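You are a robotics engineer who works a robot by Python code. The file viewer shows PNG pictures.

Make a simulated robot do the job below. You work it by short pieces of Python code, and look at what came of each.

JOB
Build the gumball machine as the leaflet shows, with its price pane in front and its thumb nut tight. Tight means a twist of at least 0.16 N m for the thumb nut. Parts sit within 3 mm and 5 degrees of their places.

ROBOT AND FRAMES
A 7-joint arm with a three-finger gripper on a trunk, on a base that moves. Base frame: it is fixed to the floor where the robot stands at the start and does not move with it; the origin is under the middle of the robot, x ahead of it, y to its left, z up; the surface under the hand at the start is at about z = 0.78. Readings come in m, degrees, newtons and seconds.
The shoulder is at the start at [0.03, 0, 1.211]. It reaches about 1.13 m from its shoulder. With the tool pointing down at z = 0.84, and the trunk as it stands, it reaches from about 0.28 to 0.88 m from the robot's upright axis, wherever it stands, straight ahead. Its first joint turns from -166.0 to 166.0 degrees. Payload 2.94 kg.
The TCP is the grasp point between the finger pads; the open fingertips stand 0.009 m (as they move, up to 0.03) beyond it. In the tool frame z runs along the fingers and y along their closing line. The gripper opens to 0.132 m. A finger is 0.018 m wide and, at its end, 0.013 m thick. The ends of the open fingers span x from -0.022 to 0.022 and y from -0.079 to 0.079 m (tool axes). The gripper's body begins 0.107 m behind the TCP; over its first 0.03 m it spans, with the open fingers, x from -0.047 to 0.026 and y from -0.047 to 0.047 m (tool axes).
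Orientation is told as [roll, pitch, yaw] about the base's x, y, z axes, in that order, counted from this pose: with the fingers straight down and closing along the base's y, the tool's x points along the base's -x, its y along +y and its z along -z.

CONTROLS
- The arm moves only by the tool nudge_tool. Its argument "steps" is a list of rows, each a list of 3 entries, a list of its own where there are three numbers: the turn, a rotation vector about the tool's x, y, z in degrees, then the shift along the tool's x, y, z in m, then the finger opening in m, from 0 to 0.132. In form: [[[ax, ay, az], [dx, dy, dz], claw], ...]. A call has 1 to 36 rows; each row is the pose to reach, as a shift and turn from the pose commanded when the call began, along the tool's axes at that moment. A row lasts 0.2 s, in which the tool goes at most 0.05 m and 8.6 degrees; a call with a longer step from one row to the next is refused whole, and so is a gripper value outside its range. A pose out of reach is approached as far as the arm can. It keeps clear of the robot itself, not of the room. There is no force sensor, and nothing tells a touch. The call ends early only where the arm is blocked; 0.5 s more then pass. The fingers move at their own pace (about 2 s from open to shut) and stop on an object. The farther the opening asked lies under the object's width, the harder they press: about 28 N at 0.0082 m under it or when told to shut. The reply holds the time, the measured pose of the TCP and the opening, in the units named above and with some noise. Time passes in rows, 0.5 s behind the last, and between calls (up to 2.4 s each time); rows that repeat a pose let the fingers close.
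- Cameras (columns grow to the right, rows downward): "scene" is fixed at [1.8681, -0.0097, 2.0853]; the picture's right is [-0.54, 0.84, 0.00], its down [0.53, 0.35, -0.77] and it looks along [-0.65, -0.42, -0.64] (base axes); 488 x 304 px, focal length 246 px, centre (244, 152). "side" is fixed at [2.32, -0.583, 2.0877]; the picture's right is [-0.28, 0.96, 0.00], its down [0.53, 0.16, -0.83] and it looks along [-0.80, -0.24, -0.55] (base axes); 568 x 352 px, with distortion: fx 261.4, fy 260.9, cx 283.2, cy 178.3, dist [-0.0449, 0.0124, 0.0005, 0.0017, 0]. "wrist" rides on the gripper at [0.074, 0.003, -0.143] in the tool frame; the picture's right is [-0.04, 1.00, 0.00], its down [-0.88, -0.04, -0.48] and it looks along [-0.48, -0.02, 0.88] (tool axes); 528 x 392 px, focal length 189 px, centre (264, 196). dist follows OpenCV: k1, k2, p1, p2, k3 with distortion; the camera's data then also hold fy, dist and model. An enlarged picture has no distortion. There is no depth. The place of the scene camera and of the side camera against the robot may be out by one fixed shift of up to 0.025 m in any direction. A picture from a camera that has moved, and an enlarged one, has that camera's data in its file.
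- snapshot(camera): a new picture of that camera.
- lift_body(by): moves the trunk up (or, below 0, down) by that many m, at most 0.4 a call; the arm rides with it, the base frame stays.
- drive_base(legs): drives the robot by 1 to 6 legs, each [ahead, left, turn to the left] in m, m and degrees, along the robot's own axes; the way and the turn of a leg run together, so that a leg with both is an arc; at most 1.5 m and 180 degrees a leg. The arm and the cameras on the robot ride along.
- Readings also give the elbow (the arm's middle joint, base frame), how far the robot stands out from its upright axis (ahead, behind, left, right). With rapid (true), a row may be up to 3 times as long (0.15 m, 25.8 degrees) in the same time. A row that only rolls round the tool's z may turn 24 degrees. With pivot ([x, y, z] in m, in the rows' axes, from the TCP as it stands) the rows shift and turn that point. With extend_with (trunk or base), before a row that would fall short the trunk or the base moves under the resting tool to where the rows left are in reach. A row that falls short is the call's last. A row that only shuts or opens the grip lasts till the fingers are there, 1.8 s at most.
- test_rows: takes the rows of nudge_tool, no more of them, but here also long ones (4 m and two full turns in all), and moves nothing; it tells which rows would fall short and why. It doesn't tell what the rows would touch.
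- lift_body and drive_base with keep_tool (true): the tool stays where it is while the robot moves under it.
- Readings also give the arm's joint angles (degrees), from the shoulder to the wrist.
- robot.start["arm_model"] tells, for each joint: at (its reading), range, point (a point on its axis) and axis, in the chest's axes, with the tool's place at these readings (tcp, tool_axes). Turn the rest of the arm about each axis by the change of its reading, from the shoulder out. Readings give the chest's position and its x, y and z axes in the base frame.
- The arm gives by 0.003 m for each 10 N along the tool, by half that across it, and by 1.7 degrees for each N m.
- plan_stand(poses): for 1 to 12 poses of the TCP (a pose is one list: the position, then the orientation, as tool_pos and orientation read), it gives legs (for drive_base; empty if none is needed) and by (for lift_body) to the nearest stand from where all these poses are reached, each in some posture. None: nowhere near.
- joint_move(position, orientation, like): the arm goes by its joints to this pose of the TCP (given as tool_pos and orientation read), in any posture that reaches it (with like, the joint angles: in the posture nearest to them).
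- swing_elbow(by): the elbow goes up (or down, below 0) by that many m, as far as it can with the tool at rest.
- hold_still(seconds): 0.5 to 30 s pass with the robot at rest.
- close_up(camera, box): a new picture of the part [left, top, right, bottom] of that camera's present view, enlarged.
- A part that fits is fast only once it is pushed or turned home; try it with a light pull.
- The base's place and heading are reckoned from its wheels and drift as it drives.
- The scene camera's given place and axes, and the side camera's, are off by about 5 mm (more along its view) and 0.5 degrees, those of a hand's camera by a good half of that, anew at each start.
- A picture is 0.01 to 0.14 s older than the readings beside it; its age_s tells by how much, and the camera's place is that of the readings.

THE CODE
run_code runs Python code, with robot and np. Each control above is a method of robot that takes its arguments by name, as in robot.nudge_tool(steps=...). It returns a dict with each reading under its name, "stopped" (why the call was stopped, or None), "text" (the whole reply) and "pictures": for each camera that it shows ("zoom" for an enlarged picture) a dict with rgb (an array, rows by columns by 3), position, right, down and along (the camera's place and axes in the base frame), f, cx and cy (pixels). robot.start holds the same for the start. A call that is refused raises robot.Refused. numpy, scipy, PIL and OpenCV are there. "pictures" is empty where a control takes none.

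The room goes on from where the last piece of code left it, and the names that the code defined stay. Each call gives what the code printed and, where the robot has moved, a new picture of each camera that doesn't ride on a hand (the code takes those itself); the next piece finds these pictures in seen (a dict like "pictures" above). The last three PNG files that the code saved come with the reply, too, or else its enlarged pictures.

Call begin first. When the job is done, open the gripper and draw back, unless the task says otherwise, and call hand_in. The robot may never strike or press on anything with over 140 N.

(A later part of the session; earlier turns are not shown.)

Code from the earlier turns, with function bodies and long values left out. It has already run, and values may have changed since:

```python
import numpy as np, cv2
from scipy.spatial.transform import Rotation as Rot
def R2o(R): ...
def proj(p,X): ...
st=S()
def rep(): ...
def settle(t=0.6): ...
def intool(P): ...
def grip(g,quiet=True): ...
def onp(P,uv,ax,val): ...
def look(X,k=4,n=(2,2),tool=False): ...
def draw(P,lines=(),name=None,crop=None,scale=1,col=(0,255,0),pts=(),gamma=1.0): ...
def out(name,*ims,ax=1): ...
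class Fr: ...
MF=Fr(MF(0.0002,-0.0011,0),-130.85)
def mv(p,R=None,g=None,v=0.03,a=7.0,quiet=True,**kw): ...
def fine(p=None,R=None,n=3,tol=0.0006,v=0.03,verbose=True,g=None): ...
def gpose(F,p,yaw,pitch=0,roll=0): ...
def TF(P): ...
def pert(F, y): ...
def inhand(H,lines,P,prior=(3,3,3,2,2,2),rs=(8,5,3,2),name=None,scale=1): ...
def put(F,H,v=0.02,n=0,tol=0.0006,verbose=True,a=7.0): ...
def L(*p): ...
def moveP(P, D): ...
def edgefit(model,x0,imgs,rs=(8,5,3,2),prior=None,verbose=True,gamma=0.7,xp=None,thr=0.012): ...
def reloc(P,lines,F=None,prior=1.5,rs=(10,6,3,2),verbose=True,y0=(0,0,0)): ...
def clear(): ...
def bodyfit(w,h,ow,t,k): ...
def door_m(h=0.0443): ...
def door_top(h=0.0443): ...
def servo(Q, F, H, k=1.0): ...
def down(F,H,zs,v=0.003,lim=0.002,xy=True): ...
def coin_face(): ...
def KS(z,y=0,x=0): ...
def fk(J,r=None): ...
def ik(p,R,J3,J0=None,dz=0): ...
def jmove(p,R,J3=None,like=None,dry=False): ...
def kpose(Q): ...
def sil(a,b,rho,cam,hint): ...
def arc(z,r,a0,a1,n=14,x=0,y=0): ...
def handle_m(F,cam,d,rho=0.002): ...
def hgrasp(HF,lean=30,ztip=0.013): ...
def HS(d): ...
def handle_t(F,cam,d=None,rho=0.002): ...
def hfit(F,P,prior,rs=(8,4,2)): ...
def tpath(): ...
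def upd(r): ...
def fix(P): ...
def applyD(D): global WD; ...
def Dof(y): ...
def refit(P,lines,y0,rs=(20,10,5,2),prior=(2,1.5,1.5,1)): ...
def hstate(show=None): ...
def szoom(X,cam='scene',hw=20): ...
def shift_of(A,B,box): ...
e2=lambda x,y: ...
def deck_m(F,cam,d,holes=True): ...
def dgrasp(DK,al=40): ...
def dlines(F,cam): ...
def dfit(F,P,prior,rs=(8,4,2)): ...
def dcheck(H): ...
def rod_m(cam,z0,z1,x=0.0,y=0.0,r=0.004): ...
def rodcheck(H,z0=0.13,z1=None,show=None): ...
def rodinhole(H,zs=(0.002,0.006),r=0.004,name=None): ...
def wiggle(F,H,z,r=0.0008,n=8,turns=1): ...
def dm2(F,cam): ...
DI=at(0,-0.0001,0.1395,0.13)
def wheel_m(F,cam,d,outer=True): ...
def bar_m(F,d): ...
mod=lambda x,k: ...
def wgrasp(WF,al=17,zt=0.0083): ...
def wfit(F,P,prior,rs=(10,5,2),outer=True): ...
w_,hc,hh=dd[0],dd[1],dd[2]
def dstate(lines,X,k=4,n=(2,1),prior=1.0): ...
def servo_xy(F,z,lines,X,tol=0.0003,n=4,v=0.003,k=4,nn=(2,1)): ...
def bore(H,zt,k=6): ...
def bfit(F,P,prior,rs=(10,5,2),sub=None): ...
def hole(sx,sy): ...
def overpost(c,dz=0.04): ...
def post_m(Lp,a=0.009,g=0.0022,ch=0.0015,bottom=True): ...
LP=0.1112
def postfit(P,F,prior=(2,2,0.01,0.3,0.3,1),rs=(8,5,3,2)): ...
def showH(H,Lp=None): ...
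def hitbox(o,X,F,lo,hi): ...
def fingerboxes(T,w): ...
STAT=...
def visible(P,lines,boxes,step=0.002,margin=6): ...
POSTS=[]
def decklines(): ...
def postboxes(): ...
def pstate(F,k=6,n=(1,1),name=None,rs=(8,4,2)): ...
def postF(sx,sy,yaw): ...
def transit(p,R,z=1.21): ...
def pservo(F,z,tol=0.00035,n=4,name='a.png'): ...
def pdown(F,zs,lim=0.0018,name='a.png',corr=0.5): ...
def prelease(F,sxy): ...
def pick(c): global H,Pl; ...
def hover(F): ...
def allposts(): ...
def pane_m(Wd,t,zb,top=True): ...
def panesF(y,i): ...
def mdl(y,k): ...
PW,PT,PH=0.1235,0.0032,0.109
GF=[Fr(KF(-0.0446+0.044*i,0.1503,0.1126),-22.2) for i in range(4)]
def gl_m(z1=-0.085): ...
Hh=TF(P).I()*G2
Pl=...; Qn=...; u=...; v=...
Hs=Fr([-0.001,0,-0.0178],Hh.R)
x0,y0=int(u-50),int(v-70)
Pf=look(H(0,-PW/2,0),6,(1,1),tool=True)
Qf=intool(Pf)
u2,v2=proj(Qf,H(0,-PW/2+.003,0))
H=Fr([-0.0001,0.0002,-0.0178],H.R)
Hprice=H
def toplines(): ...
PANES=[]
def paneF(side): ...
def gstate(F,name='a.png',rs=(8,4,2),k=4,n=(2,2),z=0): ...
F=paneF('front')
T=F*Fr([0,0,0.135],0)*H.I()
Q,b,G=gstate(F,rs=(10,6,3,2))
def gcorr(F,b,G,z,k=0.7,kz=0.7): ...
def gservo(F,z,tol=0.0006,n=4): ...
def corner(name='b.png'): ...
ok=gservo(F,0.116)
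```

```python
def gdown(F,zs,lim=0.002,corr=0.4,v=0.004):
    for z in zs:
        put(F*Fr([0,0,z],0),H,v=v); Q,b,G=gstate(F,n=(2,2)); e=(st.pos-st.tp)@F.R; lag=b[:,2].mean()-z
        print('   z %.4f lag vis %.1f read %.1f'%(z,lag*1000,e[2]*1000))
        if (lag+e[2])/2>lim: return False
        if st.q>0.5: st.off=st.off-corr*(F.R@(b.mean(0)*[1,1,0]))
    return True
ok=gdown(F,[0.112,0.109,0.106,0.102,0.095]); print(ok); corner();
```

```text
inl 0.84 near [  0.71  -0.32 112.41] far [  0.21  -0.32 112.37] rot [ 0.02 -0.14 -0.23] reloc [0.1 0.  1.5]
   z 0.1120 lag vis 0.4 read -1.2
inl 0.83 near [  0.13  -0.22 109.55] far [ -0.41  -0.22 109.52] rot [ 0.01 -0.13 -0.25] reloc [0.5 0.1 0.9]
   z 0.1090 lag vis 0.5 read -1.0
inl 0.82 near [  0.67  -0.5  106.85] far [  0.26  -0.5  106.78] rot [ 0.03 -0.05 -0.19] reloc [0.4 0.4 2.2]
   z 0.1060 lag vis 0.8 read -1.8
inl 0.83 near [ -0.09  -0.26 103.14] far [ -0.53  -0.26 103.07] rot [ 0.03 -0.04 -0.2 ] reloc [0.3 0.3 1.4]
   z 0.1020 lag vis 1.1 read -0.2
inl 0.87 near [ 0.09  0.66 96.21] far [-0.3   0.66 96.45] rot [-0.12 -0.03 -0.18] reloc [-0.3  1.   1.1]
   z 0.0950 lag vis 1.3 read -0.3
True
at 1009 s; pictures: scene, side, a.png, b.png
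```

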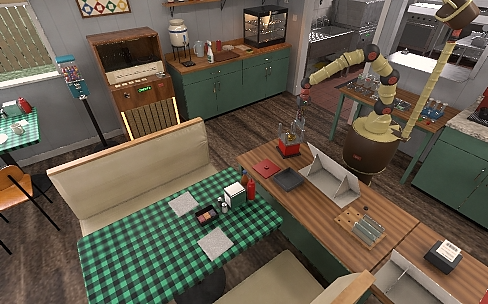

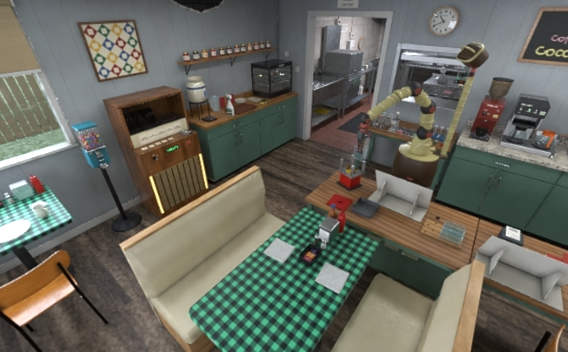

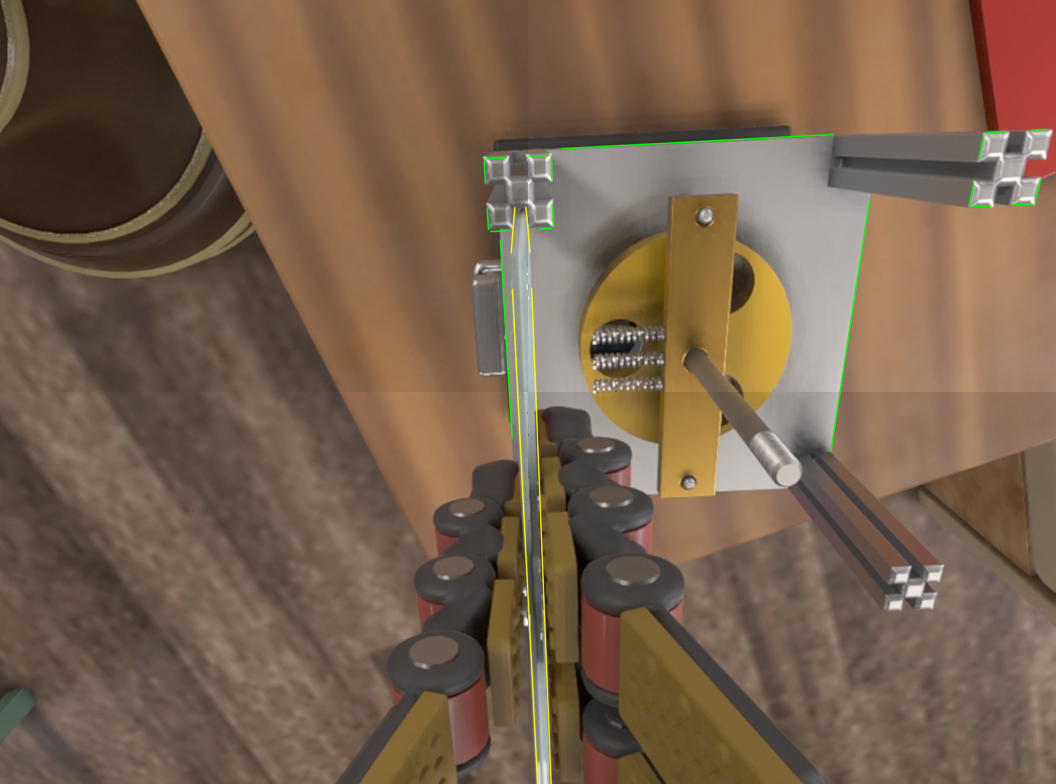

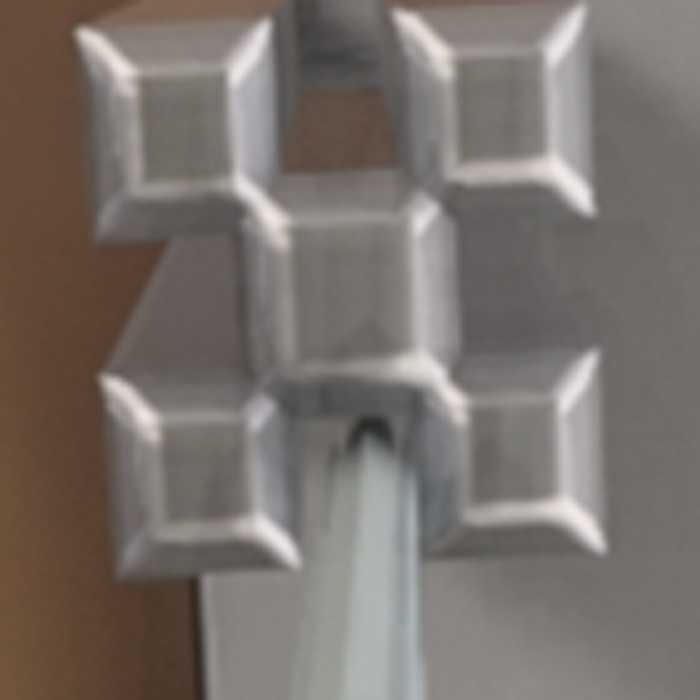

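```python
ok=gdown(F,[0.08,0.06,0.04,0.02,0.008,0.004,0.001,-0.001,-0.003,-0.005],lim=0.0023,v=0.006); print(ok)
Pl2=look([0.03,0,0.0],4,(1,2),tool=True); out('b.png',draw(intool(Pl),[H(l) for l in gl_m(-0.1)],gamma=0.8),draw(intool(Pl2),[H(l) for l in gl_m(-0.1)],gamma=0.8,pts=[H(0,-PW/2+.003,0)]))
```

```text
inl 0.91 near [-0.63 -0.26 81.22] far [-1.09 -0.26 81.  ] rot [ 0.1  -0.13 -0.21] reloc [0.1 0.3 0.9]
   z 0.0800 lag vis 1.1 read 0.1
inl 0.81 near [ 0.68 -0.78 60.73] far [ 0.41 -0.78 60.69] rot [ 0.02  0.02 -0.12] reloc [1.2 0.  2. ]
   z 0.0600 lag vis 0.7 read -1.7
inl 0.84 near [ 0.68 -0.08 40.97] far [ 0.29 -0.08 40.93] rot [ 0.02 -0.07 -0.18] reloc [-0.1  0.5  0.9]
   z 0.0400 lag vis 0.9 read 0.0
inl 0.82 near [-0.83 -0.52 21.3 ] far [-1.08 -0.52 21.21] rot [ 0.04 -0.07 -0.12] reloc [ 0.3 -0.1  1.4]
   z 0.0200 lag vis 1.3 read -0.4
inl 0.82 near [0.25 0.11 8.75] far [-0.24  0.12  8.71] rot [ 0.02 -0.13 -0.23] reloc [ 0.4 -0.6  0.5]
   z 0.0080 lag vis 0.7 read 1.0
inl 0.84 near [ 0.05 -0.02  4.18] far [-0.34 -0.02  4.13] rot [ 0.02 -0.02 -0.18] reloc [0.5 0.3 1.6]
   z 0.0040 lag vis 0.2 read -1.4
inl 0.81 near [ 0.5  -0.18  2.51] far [ 0.24 -0.18  2.43] rot [ 0.04 -0.02 -0.12] reloc [ 0.3 -0.5  1.4]
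   z 0.0010 lag vis 1.5 read 0.2
inl 0.77 near [ 0.57 -0.97  2.43] far [ 0.06 -0.96  1.9 ] rot [ 0.25 -0.16 -0.24] reloc [ 0.2 -1.   0.9]
   z -0.0010 lag vis 3.2 read 2.0
False
at 1016 s; pictures: scene, side, a.png, b.png
```

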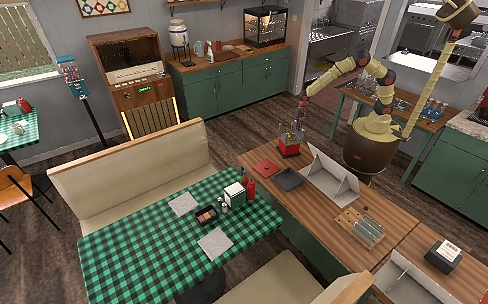

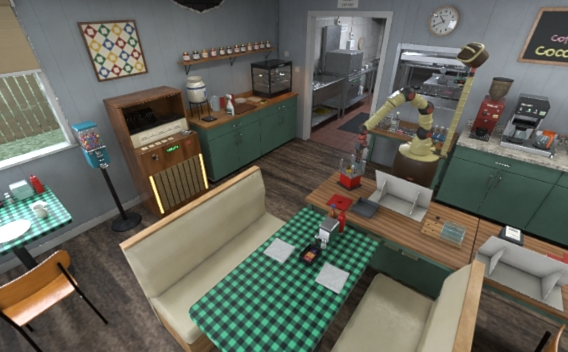

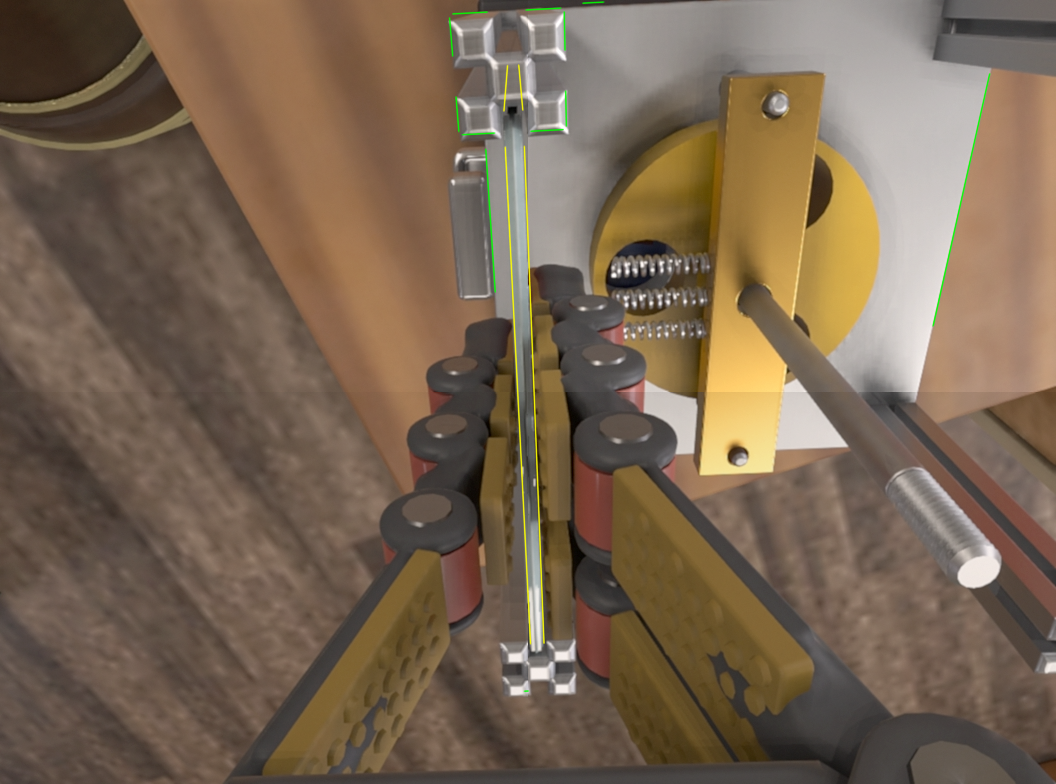

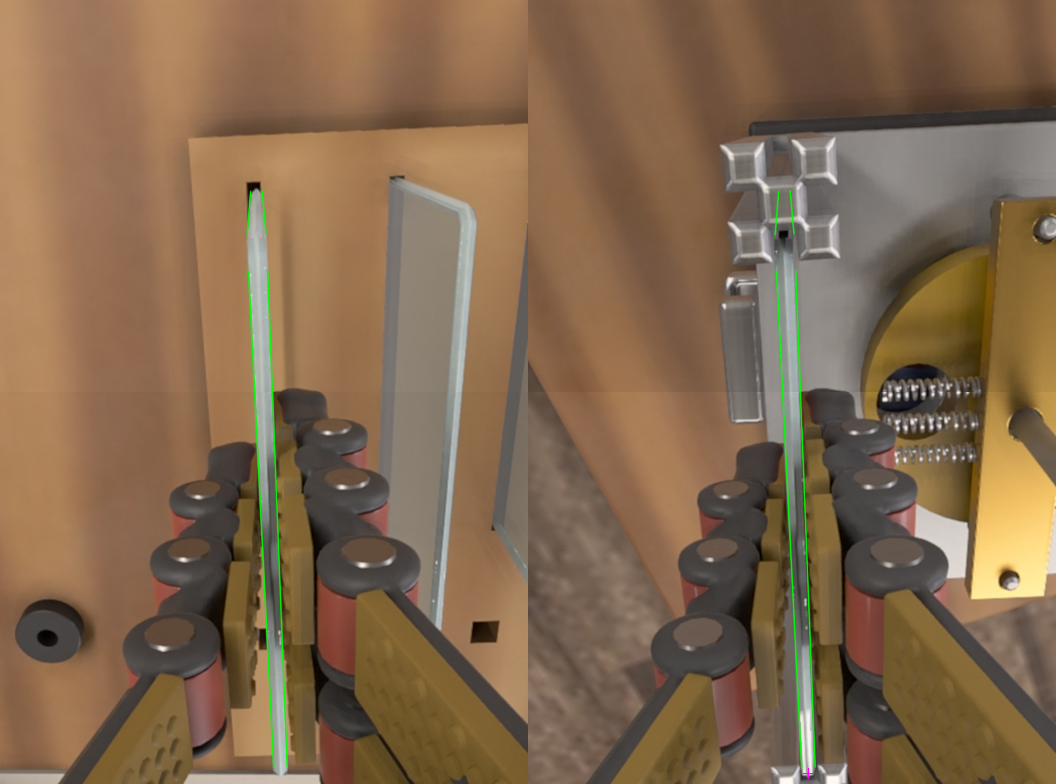

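```python
def grelease(F,side):
    put(F*Fr([0,0,0.0012],0),H,v=0.003); grip(0.010); grip(0.022)
    mv(st.tp+[0,0,0.065],v=0.015); PANES.append(side); mv(st.tp+[0,0,0.06],v=0.03)
grelease(F,'front'); rep()
st.off=np.zeros(3); st.roff=np.zeros(3)
mv(MF(0,-0.12,0.36),[0,0,-40.85],g=0.125,v=0.03); mv(MF(0,-0.125,0.275),[0,-12,-40.85],v=0.03); settle(0.6); rep()
VF=look(MF(0,-0.066,0.2),4,(2,2)); draw(VF,name='a.png',gamma=0.8)
ims=[]
for sx in (-1,1):
    P=look(DI(sx*0.06,-hc,LP),6,(1,1)); u,v=proj(P,DI(sx*0.06,-hc,LP)); ims.append(draw(P,crop=(u-90,v-80,u+90,v+80),scale=4,gamma=0.8))
out('b.png',*ims)
```

```text
t 1023 pos [ 0.2872 -0.5186  1.1359] ori [   0.4   -0.1 -131. ] w 0.0219 err mm [ 0.8 -1.7 -0. ] deg [0.3 0.1 0. ] J [48.1, 8.5, 26.7, 88.0, 0.0, 56.1, 67.6]
t 1028 pos [ 0.2437 -0.4808  1.0568] ori [ -0.1 -11.9 -40.9] w 0.1249 err mm [-0.   0.3  1.8] deg [-0.   0.1 -0. ] J [53.2, -1.1, 36.6, 102.5, 10.2, 31.6, -35.8]
at 1028 s; pictures: scene, side, a.png, b.png
```

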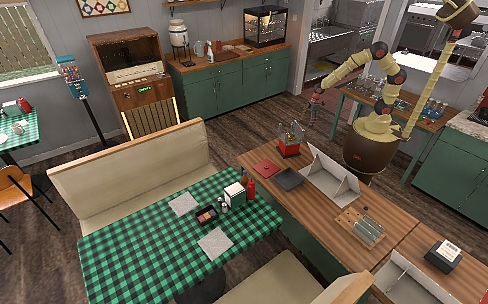

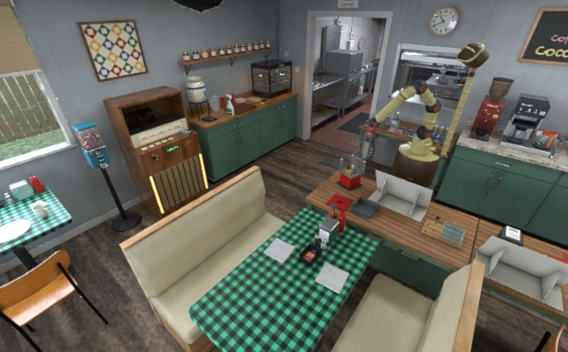

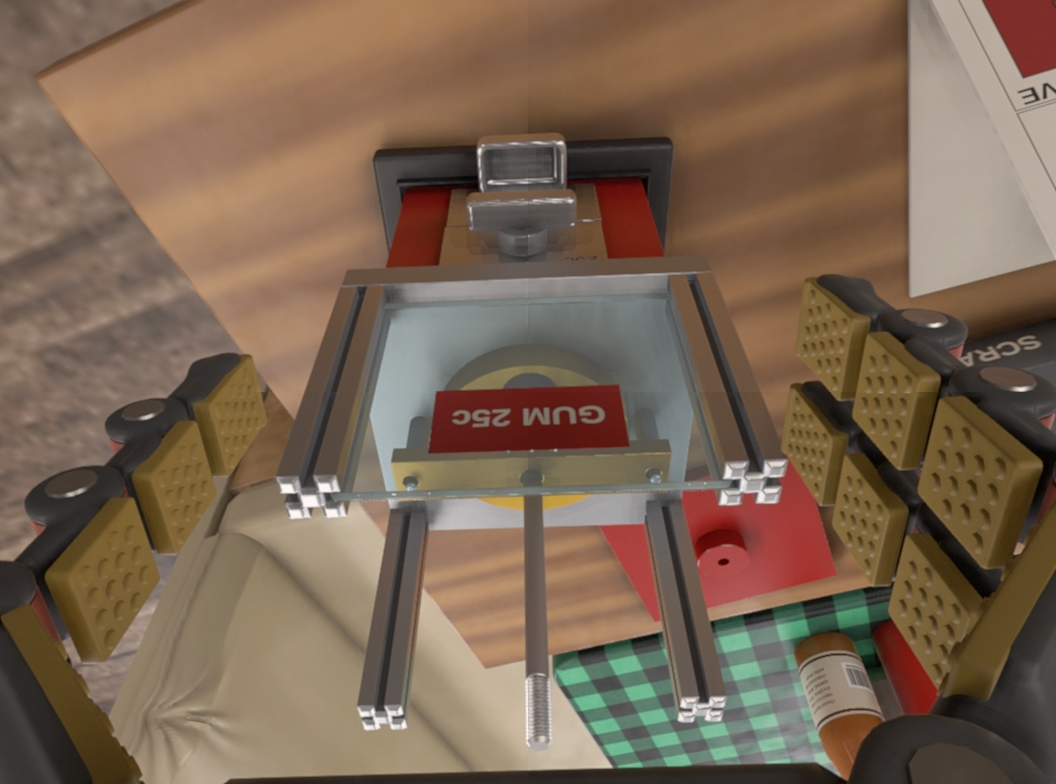

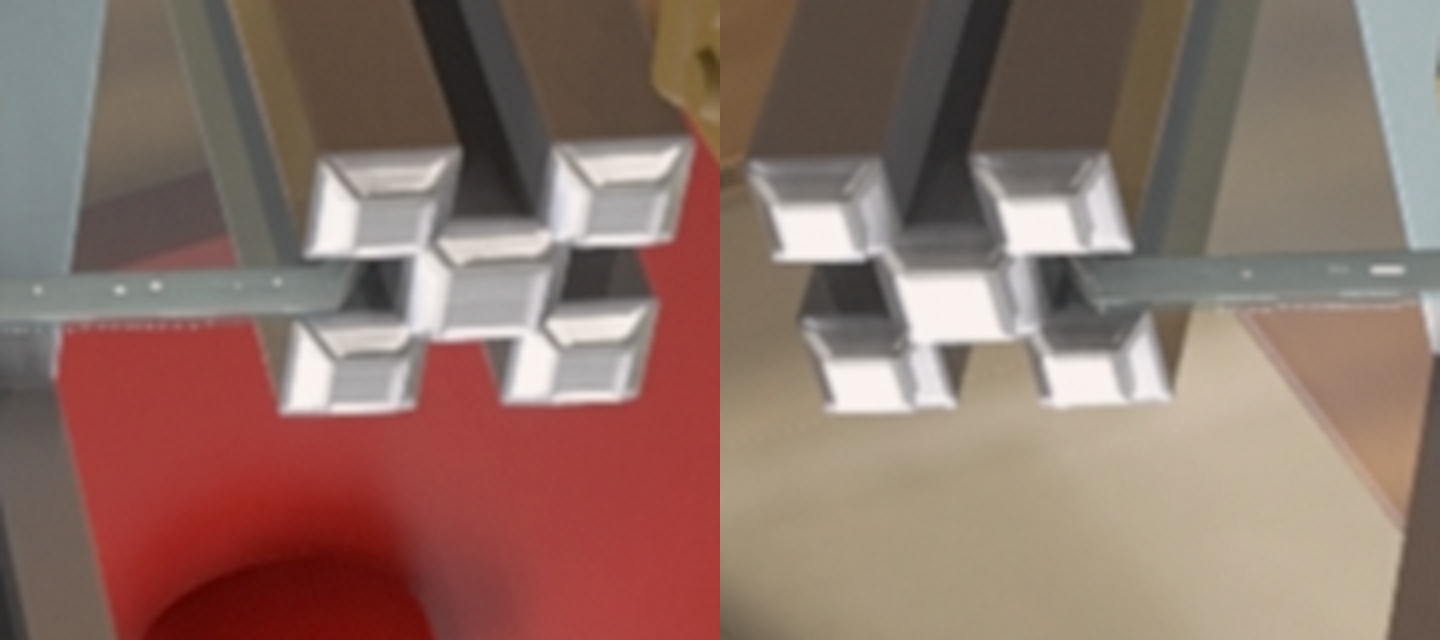

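```python
PH=0.1108
def gl_v(zb=-0.1065):
    o=gl_m(-0.1)
    for s in (-1,1): o.append(L(s*0.0002,PW/2-0.0002+.0001,zb,s*0.0015,PW/2-0.0015+.0001,zb))
    return o
def gpick(i,ztr=1.17):
    global H,Pl
    st.off=np.zeros(3); st.roff=np.zeros(3); G=GF[i]
    p,R=gpose(G,[0,0,0.042],-90)
    if not mv([st.tp[0],st.tp[1],1.17],v=0.04,g=0.022): return False
    if not mv([0.72,0.16,1.17],R,v=0.045): return False
    if not mv([p[0],p[1],1.03],R,v=0.04): return False
    mv(p,R,v=0.025); fine(n=1,verbose=False)
    P=look(G(0,0.02,0),4,(1,2))
    y=edgefit(lambda y,k:[pert(G,y)(l) for l in gl_m()],np.zeros(6),[P],rs=(8,5,3,2),prior=[1.5,.01,.01,.01,0.7,0.7]); G1=pert(G,y)
    a=draw(P,[G1(l) for l in gl_m()],gamma=0.8,pts=[G1(0,PW/2,-0.003),G1(0,-PW/2+.003,0)])
    if st.q<0.6: out('a.png',a); return False
    p,R=gpose(G1,[0,0,-0.018],-90); mv(p,R,v=0.012); fine(n=1,verbose=False)
    for j in range(3):
        P=look([0.03,0,0.0],4,(1,2),tool=True)
        y=edgefit(lambda y,k:[pert(G1,y)(l) for l in gl_m()],np.zeros(6),[P],rs=(6,4,2),prior=[1.5,.01,.01,.01,0.7,0.7]); G2=pert(G1,y); Hh=TF(P).I()*G2; print((Hh.p*1000).round(2))
        if abs(Hh.p[1])<0.001 or j==2: break
        mv(st.tp+0.7*st.tR@(Hh.p*[0,1,0])); settle(0.5)
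    if st.q<0.6 or abs(Hh.p[1])>0.002: out('a.png',a,draw(P,[G2(l) for l in gl_m()])); return False
    print(grip(0.008),grip(0.0))
    mv(st.tp+[0,0,0.03],v=0.006); settle(0.5)
    Pl=look([0.03,0,0.0],4,(1,2),tool=True)
    H=inhand(Fr([Hh.p[0],0.0002,Hh.p[2]],Hprice.R),gl_m(-0.1),Pl,prior=(1.5,0.01,0.01,0.01,1.5,1.5),rs=(5,3,2)); ok=st.q>0.6
    Pn=look(H(0,PW/2,-0.03),6,(1,1),tool=True); Qn=intool(Pn); u,v=proj(Qn,H(0,PW/2,-0.04))
    b=draw(Qn,[H(l) for l in gl_v()],pts=[H(0,PW/2,-0.003),H(0,PW/2-.0023,0)],crop=(u-40,v-60,u+40,v+95),scale=5,gamma=0.8)
    out('a.png',a,draw(intool(Pl),[H(l) for l in gl_m(-0.1)],gamma=0.8,pts=[H(0,-PW/2+.0026,0)]),b); print(H.p*1000); return ok
ok=gpick(1); print(ok); rep()
```

```text
fit [-0.41 -0.   -0.   -0.   -0.06  0.01] med px 0.24 inl 1.00 n 86
fit [ 0.16 -0.   -0.   -0.   -0.05  0.04] med px 0.26 inl 0.97 n 90
[  1.47   1.04 -17.88]
fit [ 0.28  0.   -0.    0.   -0.    0.07] med px 0.21 inl 0.96 n 92
[  0.32   0.51 -17.76]
0.0088 0.0028
fit [-0.42  0.    0.    0.   -0.73  0.01] med px 0.47 inl 0.81 n 94
[  0.3199  -0.2212 -17.7612]
True
t 1049 pos [0.7799 0.1634 0.9047] ori [   0.2   -0.1 -112.3] w 0.0028 err mm [ 0.5 -1.7 -0.7] deg [-0.4 -0.1 -0.1] J [-28.0, 51.4, 21.6, 52.4, -0.1, 54.2, 125.1]
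at 1049 s; pictures: scene, side, a.png
```

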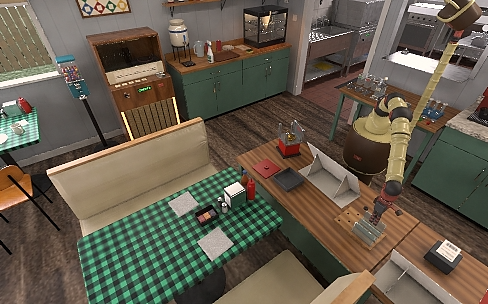

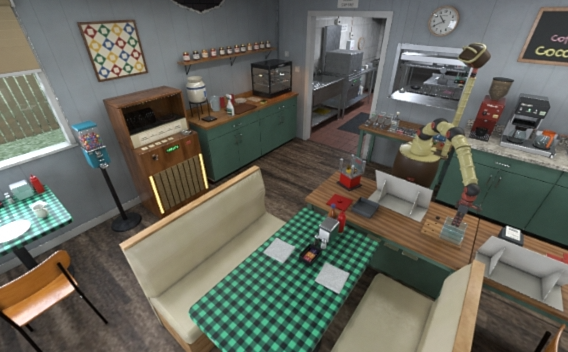

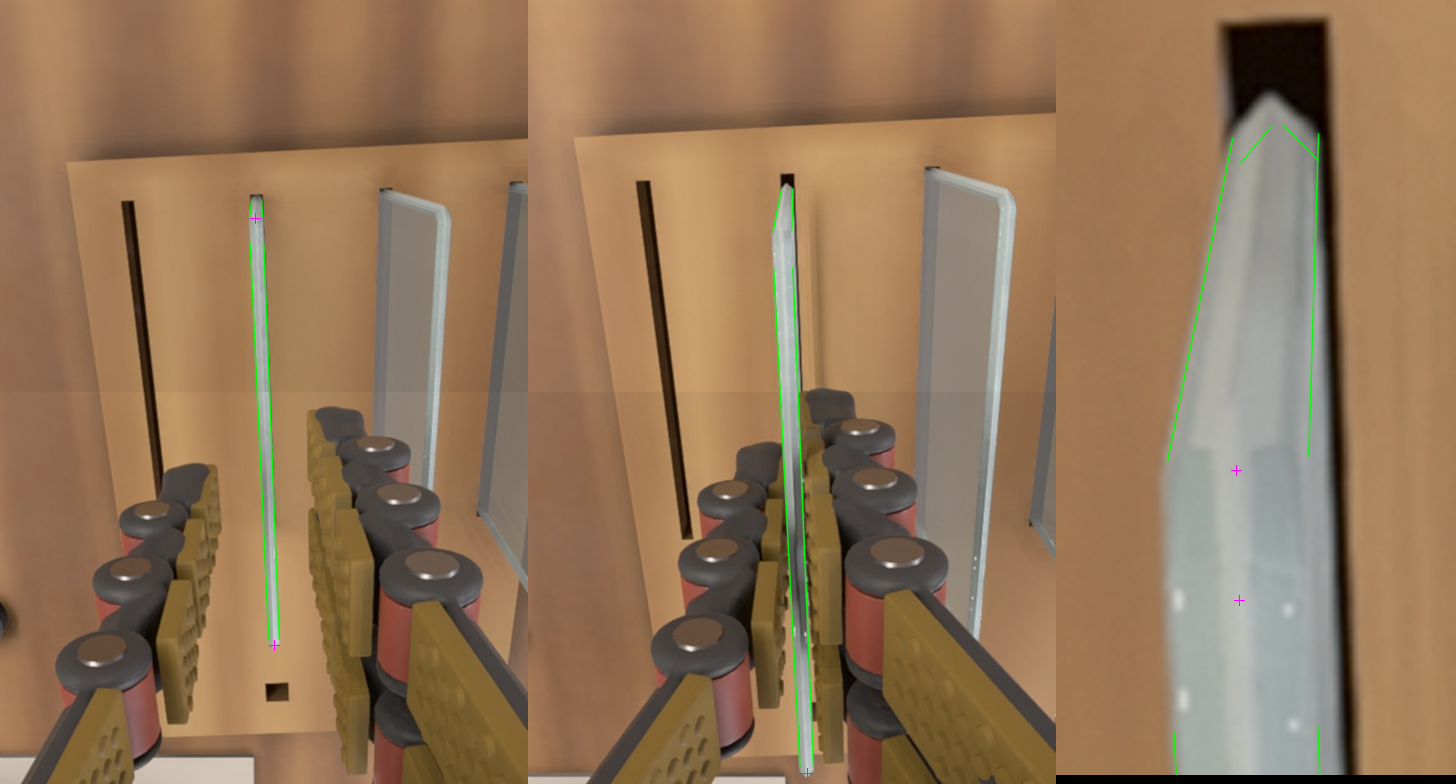

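```python
H=pert(H,[0.1,0.6,0,0.27,0,0])
def ghover(F):
    T=F*Fr([0,0,0.135],0)*H.I()
    if not mv(st.tp+[0,0,0.105],v=0.025): return False
    if not mv([0.72,0.14,1.21],v=0.04): return False
    if not transit(T.p,T.R): return False
    put(F*Fr([0,0,0.135],0),H,v=0.02,n=1,verbose=False); clear()
    Q,b,G=gstate(F,rs=(10,6,3,2))
    if st.q<0.5: return False
    gcorr(F,b,G,0.135); return gservo(F,0.116)
F=paneF('rear'); ok=ghover(F); print(ok); corner();
```

```text
arm axis clearance: rod 0.281 leaflet 0.383 elbow [ 0.184 -0.261  1.541] wrist [ 0.387 -0.601  1.419] chest z 1.218
inl 0.76 near [  0.94   0.31 135.52] far [  0.96   0.31 135.52] rot [-0.   -0.05  0.01] reloc [ 2.2 -0.4  2.2]
inl 0.79 near [ -0.31  -0.88 116.  ] far [ -0.3   -0.88 115.88] rot [ 0.06 -0.13  0.  ] reloc [1.5 0.2 1.7]
inl 0.79 near [ -0.5   -0.82 116.27] far [ -0.5   -0.82 116.15] rot [ 0.06 -0.13  0.  ] reloc [1.6 0.1 1.7]
inl 0.80 near [ -0.41  -0.12 116.16] far [ -0.51  -0.12 115.95] rot [ 0.09 -0.09 -0.05] reloc [1.  0.2 1.9]
True
at 1064 s; pictures: scene, side, a.png, b.png
```

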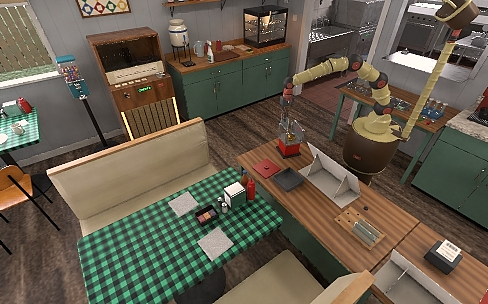

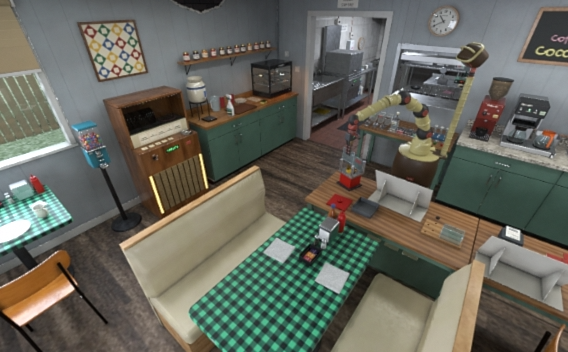

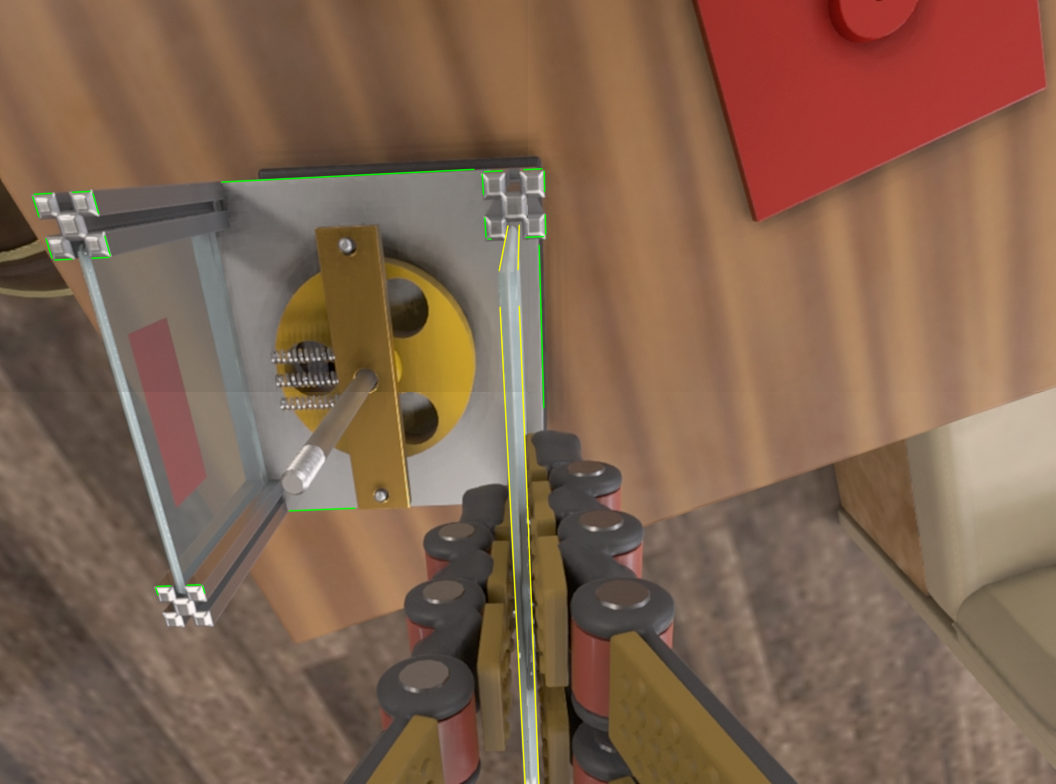

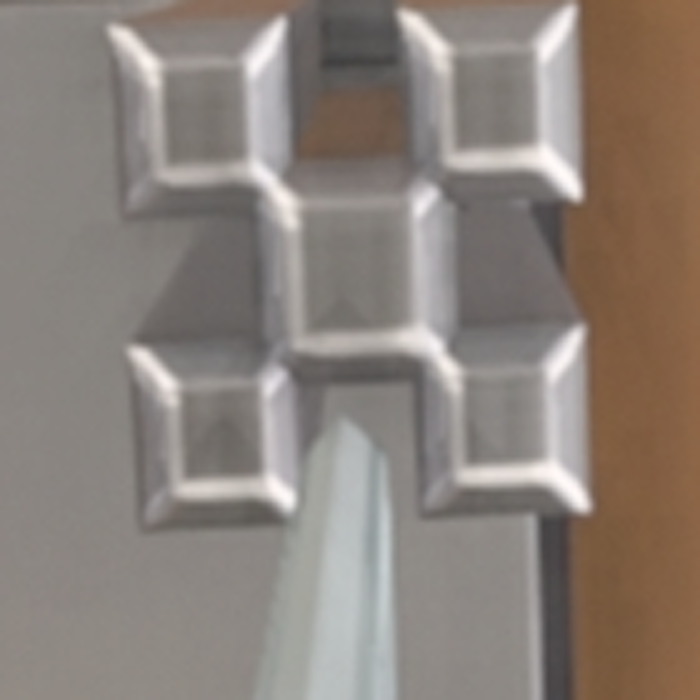

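```python
ok=gdown(F,[0.112,0.109,0.106,0.102,0.095]); print(ok); corner()
if ok: ok=gdown(F,[0.08,0.06,0.04,0.02,0.008,0.003,0.0,-0.002,-0.004],lim=0.0023,v=0.006); print(ok)
```

```text
inl 0.78 near [ -0.94   0.3  111.39] far [ -1.    0.3 111.3] rot [ 0.04 -0.1  -0.03] reloc [1.  0.3 2.2]
   z 0.1120 lag vis -0.7 read -2.9
inl 0.78 near [  0.25  -0.   109.55] far [  0.22  -0.   109.5 ] rot [ 0.02 -0.05 -0.01] reloc [1.5 0.4 1.5]
   z 0.1090 lag vis 0.5 read -0.7
inl 0.76 near [ -0.53  -0.06 105.96] far [ -0.47  -0.06 105.73] rot [ 0.1  -0.15  0.03] reloc [ 1.1 -0.4  2.4]
   z 0.1060 lag vis -0.2 read -2.5
inl 0.79 near [ -0.56  -0.26 102.24] far [ -0.51  -0.26 101.94] rot [ 0.14 -0.12  0.02] reloc [ 1.  -0.4  1.5]
   z 0.1020 lag vis 0.1 read -1.8
inl 0.77 near [-0.33 -0.26 94.  ] far [-0.23 -0.25 93.81] rot [ 0.09 -0.13  0.05] reloc [ 0.5 -0.1  1.8]
   z 0.0950 lag vis -1.1 read -3.4
True
inl 0.83 near [ 0.07  0.44 78.37] far [-0.04  0.44 78.23] rot [ 0.07 -0.12 -0.05] reloc [1.5 0.5 2.1]
   z 0.0800 lag vis -1.7 read -3.6
inl 0.84 near [ 1.07  0.12 57.83] far [ 1.07  0.12 57.85] rot [-0.01 -0.04  0.  ] reloc [0.6 0.1 1.3]
   z 0.0600 lag vis -2.2 read -3.7
inl 0.73 near [ 0.5   0.03 39.  ] far [ 0.52  0.03 38.91] rot [ 0.04 -0.13  0.01] reloc [1.4 0.2 0.9]
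   z 0.0400 lag vis -1.0 read -1.9
inl 0.89 near [-1.1  -0.97 17.72] far [-1.07 -0.97 17.64] rot [ 0.04 -0.12  0.01] reloc [ 0.5  0.6 -0.5]
   z 0.0200 lag vis -2.3 read -1.7
inl 0.76 near [0.93 0.25 6.47] far [0.99 0.25 6.33] rot [ 0.06 -0.09  0.03] reloc [ 0.4  0.3 -0.3]
   z 0.0080 lag vis -1.6 read -1.6
inl 0.78 near [-0.23 -0.05  2.15] far [-0.32 -0.05  1.98] rot [ 0.08 -0.11 -0.04] reloc [ 0.7 -0.1  0.4]
   z 0.0030 lag vis -0.9 read -0.8
inl 0.95 near [ 0.6   0.11 -1.98] far [ 0.69  0.11 -1.96] rot [-0.01 -0.15  0.04] reloc [0.7 0.5 0.1]
   z 0.0000 lag vis -2.0 read -2.0
inl 0.80 near [ 0.55  0.06 -1.38] far [ 0.51  0.06 -1.71] rot [ 0.15 -0.17 -0.02] reloc [ 0.7 -0.5  1.1]
   z -0.0020 lag vis 0.5 read -0.5
inl 0.75 near [-0.53  0.14 -1.24] far [-0.57  0.14 -1.97] rot [ 0.34 -0.29 -0.02] reloc [0.4 0.3 0.5]
   z -0.0040 lag vis 2.4 read 1.8
True
at 1075 s; pictures: scene, side, b.png, a.png
```

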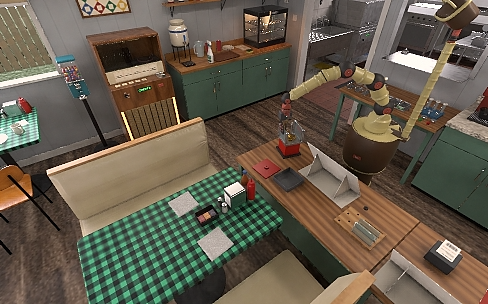

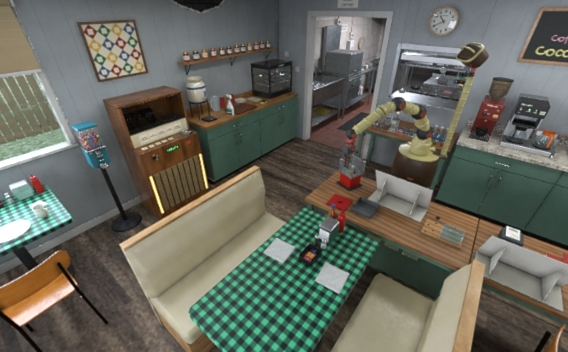

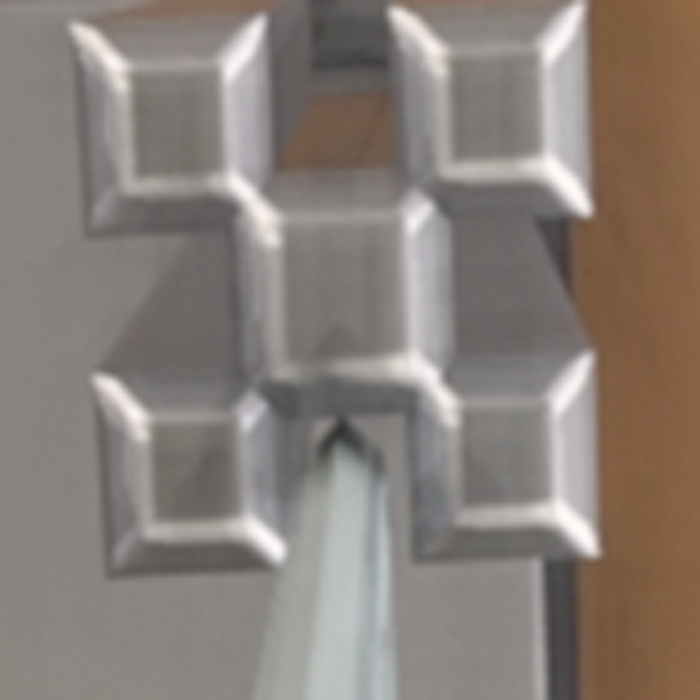

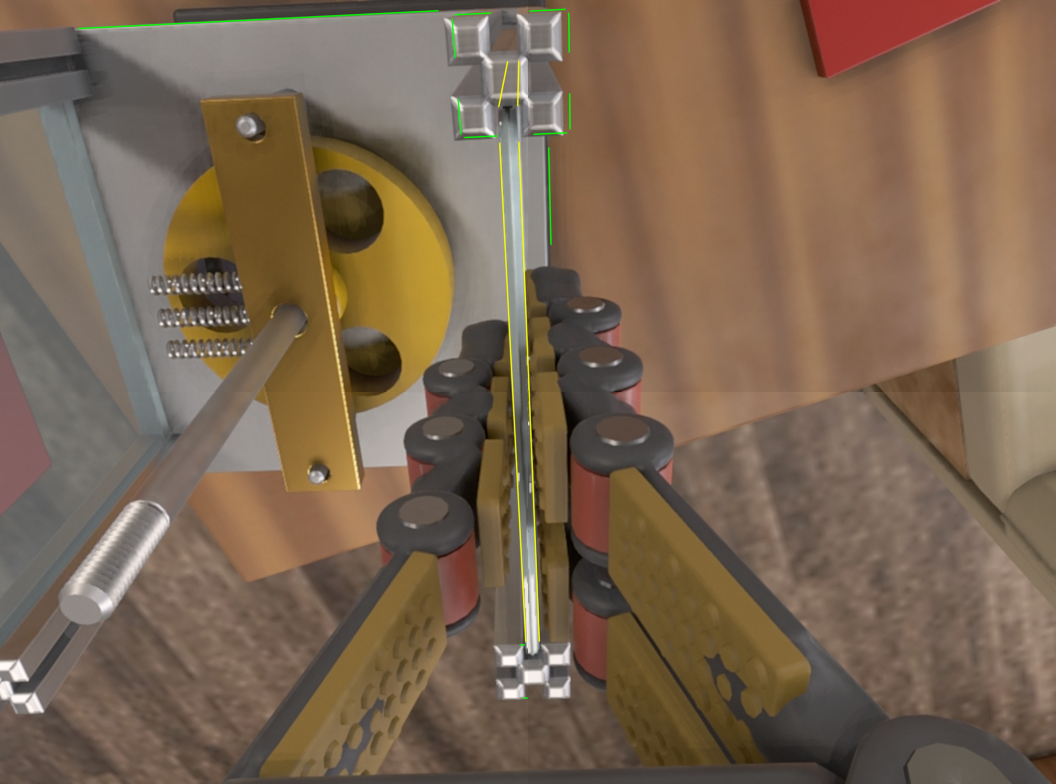

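```python
def grelease(F,side,z0):
    put(F*Fr([0,0,z0],0),H,v=0.003); grip(0.010); grip(0.022)
    mv(st.tp+[0,0,0.065],v=0.015); PANES.append(side); mv(st.tp+[0,0,0.03],v=0.03); settle(0.5)
    P=look(MF(0,0,0.22),3,(2,2)); draw(P,name='c.png',gamma=0.8)
grelease(F,'rear',-0.001)
ok=gpick(2); print(ok); rep()
```

```text
fit [-0.69 -0.    0.   -0.   -0.09  0.05] med px 0.24 inl 0.98 n 86
fit [ 0.54 -0.   -0.   -0.    0.04 -0.02] med px 0.25 inl 0.97 n 91
[  1.05   0.04 -16.67]
0.0082 0.0029
fit [-0.06 -0.    0.   -0.   -0.2  -0.01] med px 0.24 inl 0.93 n 92
[  1.0514   0.1376 -16.6686]
True
t 1102 pos [0.8223 0.1474 0.9047] ori [   0.6   -0.1 -112. ] w 0.0029 err mm [-0.4 -1.5 -0.5] deg [-0.2 -0.1  0.2] J [-26.3, 58.8, 16.9, 44.0, -0.2, 59.4, 123.2]
at 1102 s; pictures: scene, side, c.png, a.png
```

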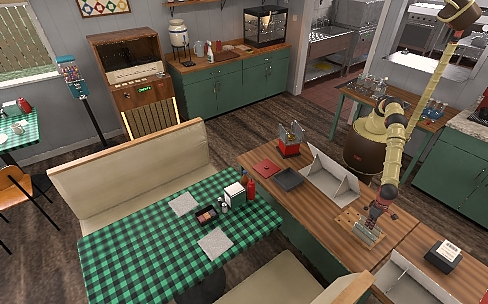

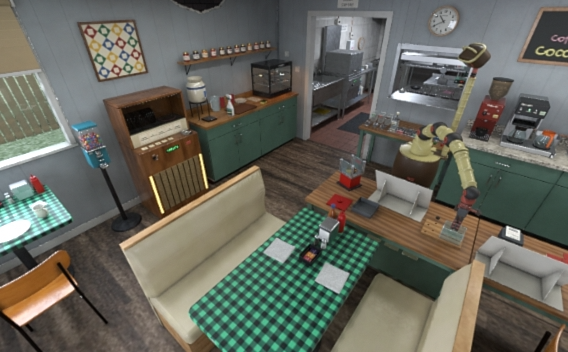

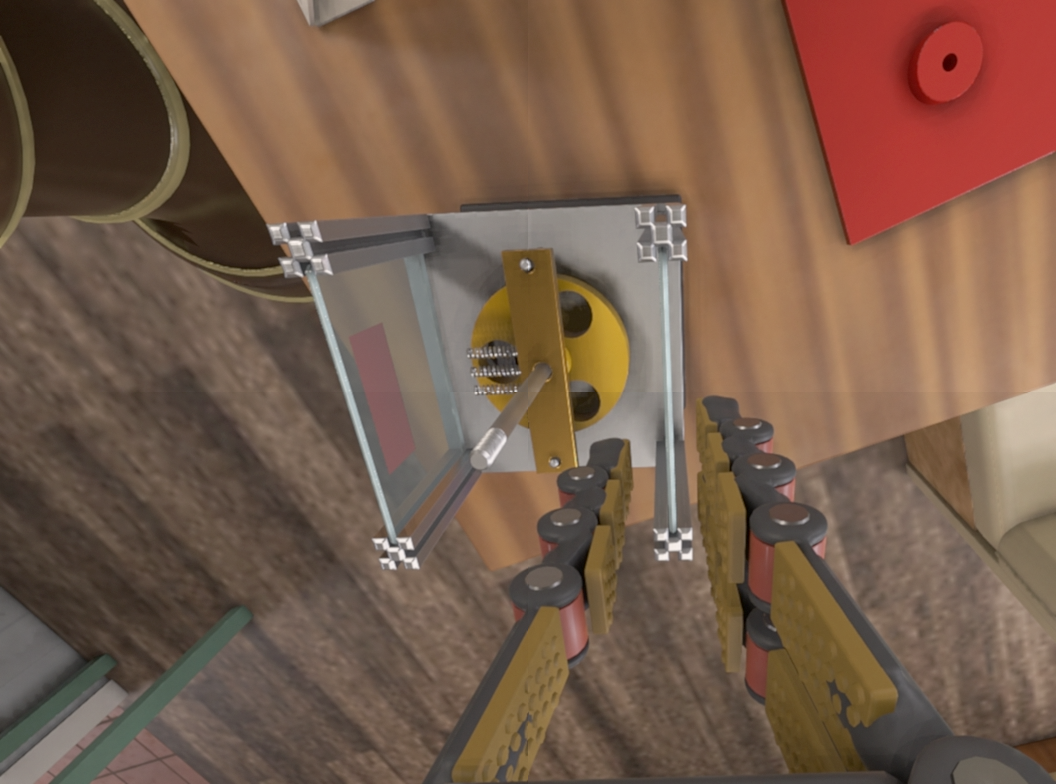

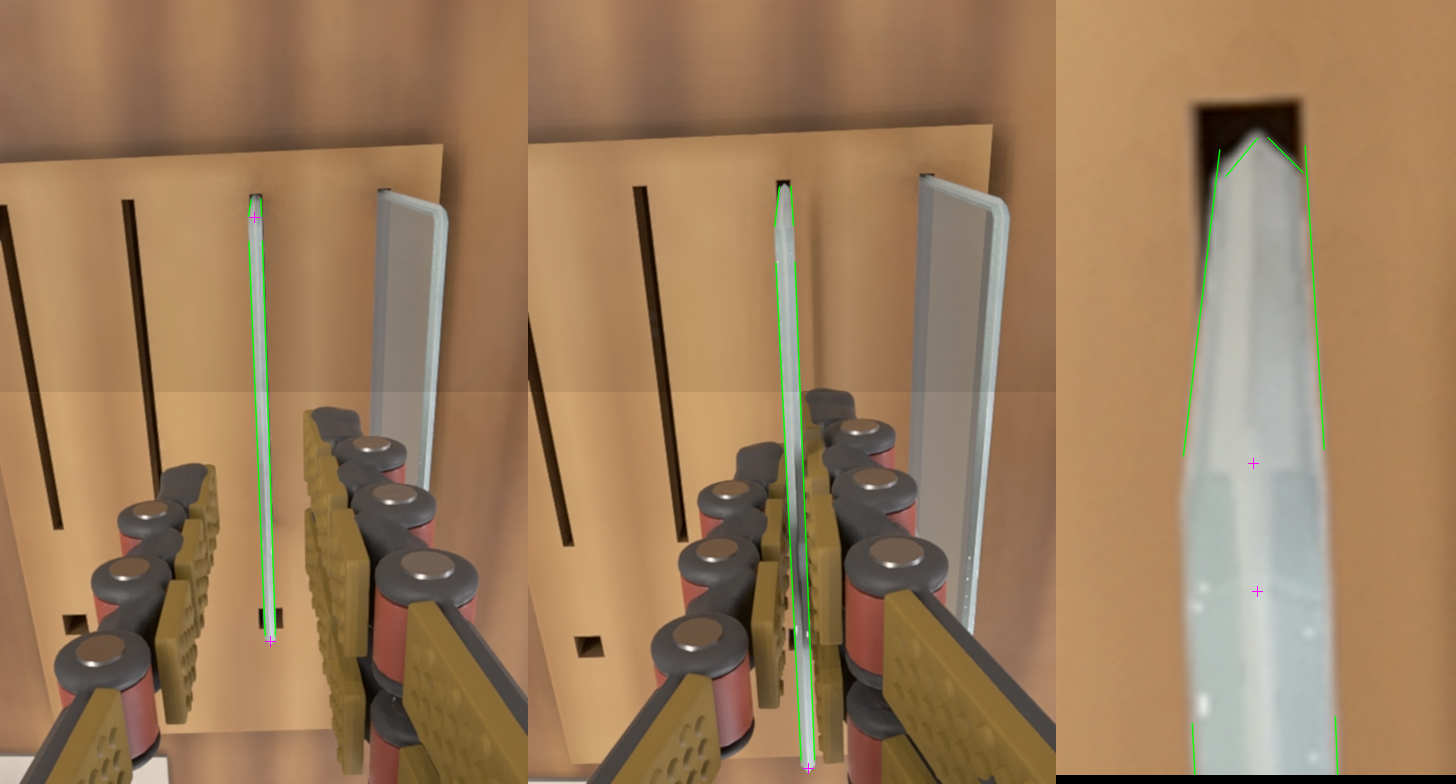

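```python
F=paneF('right'); ok=ghover(F); print(ok); corner();
```

```text
arm axis clearance: rod 0.282 leaflet 0.421 elbow [ 0.135 -0.252  1.562] wrist [ 0.29  -0.61   1.419] chest z 1.2178
inl 0.78 near [  1.29  -0.83 134.92] far [  1.07  -0.83 135.41] rot [-0.23 -0.11 -0.1 ] reloc [ 0.5 -1.4 -0.1]
inl 0.74 near [  0.63   0.32 115.63] far [  0.4    0.32 116.15] rot [-0.24 -0.15 -0.1 ] reloc [ 0.3 -1.   0.6]
inl 0.75 near [ -0.52   0.34 117.63] far [ -0.75   0.35 116.68] rot [ 0.44  0.3  -0.11] reloc [ 1.  -1.3  0.3]
inl 0.74 near [  1.16   0.45 114.79] far [  0.84   0.45 115.11] rot [-0.15 -0.09 -0.15] reloc [ 0.3 -1.4 -0.3]
inl 0.74 near [  0.46  -0.73 116.66] far [  0.29  -0.73 116.99] rot [-0.15 -0.11 -0.08] reloc [ 0.3 -1.2  0.3]
True
at 1118 s; pictures: scene, side, a.png, b.png
```

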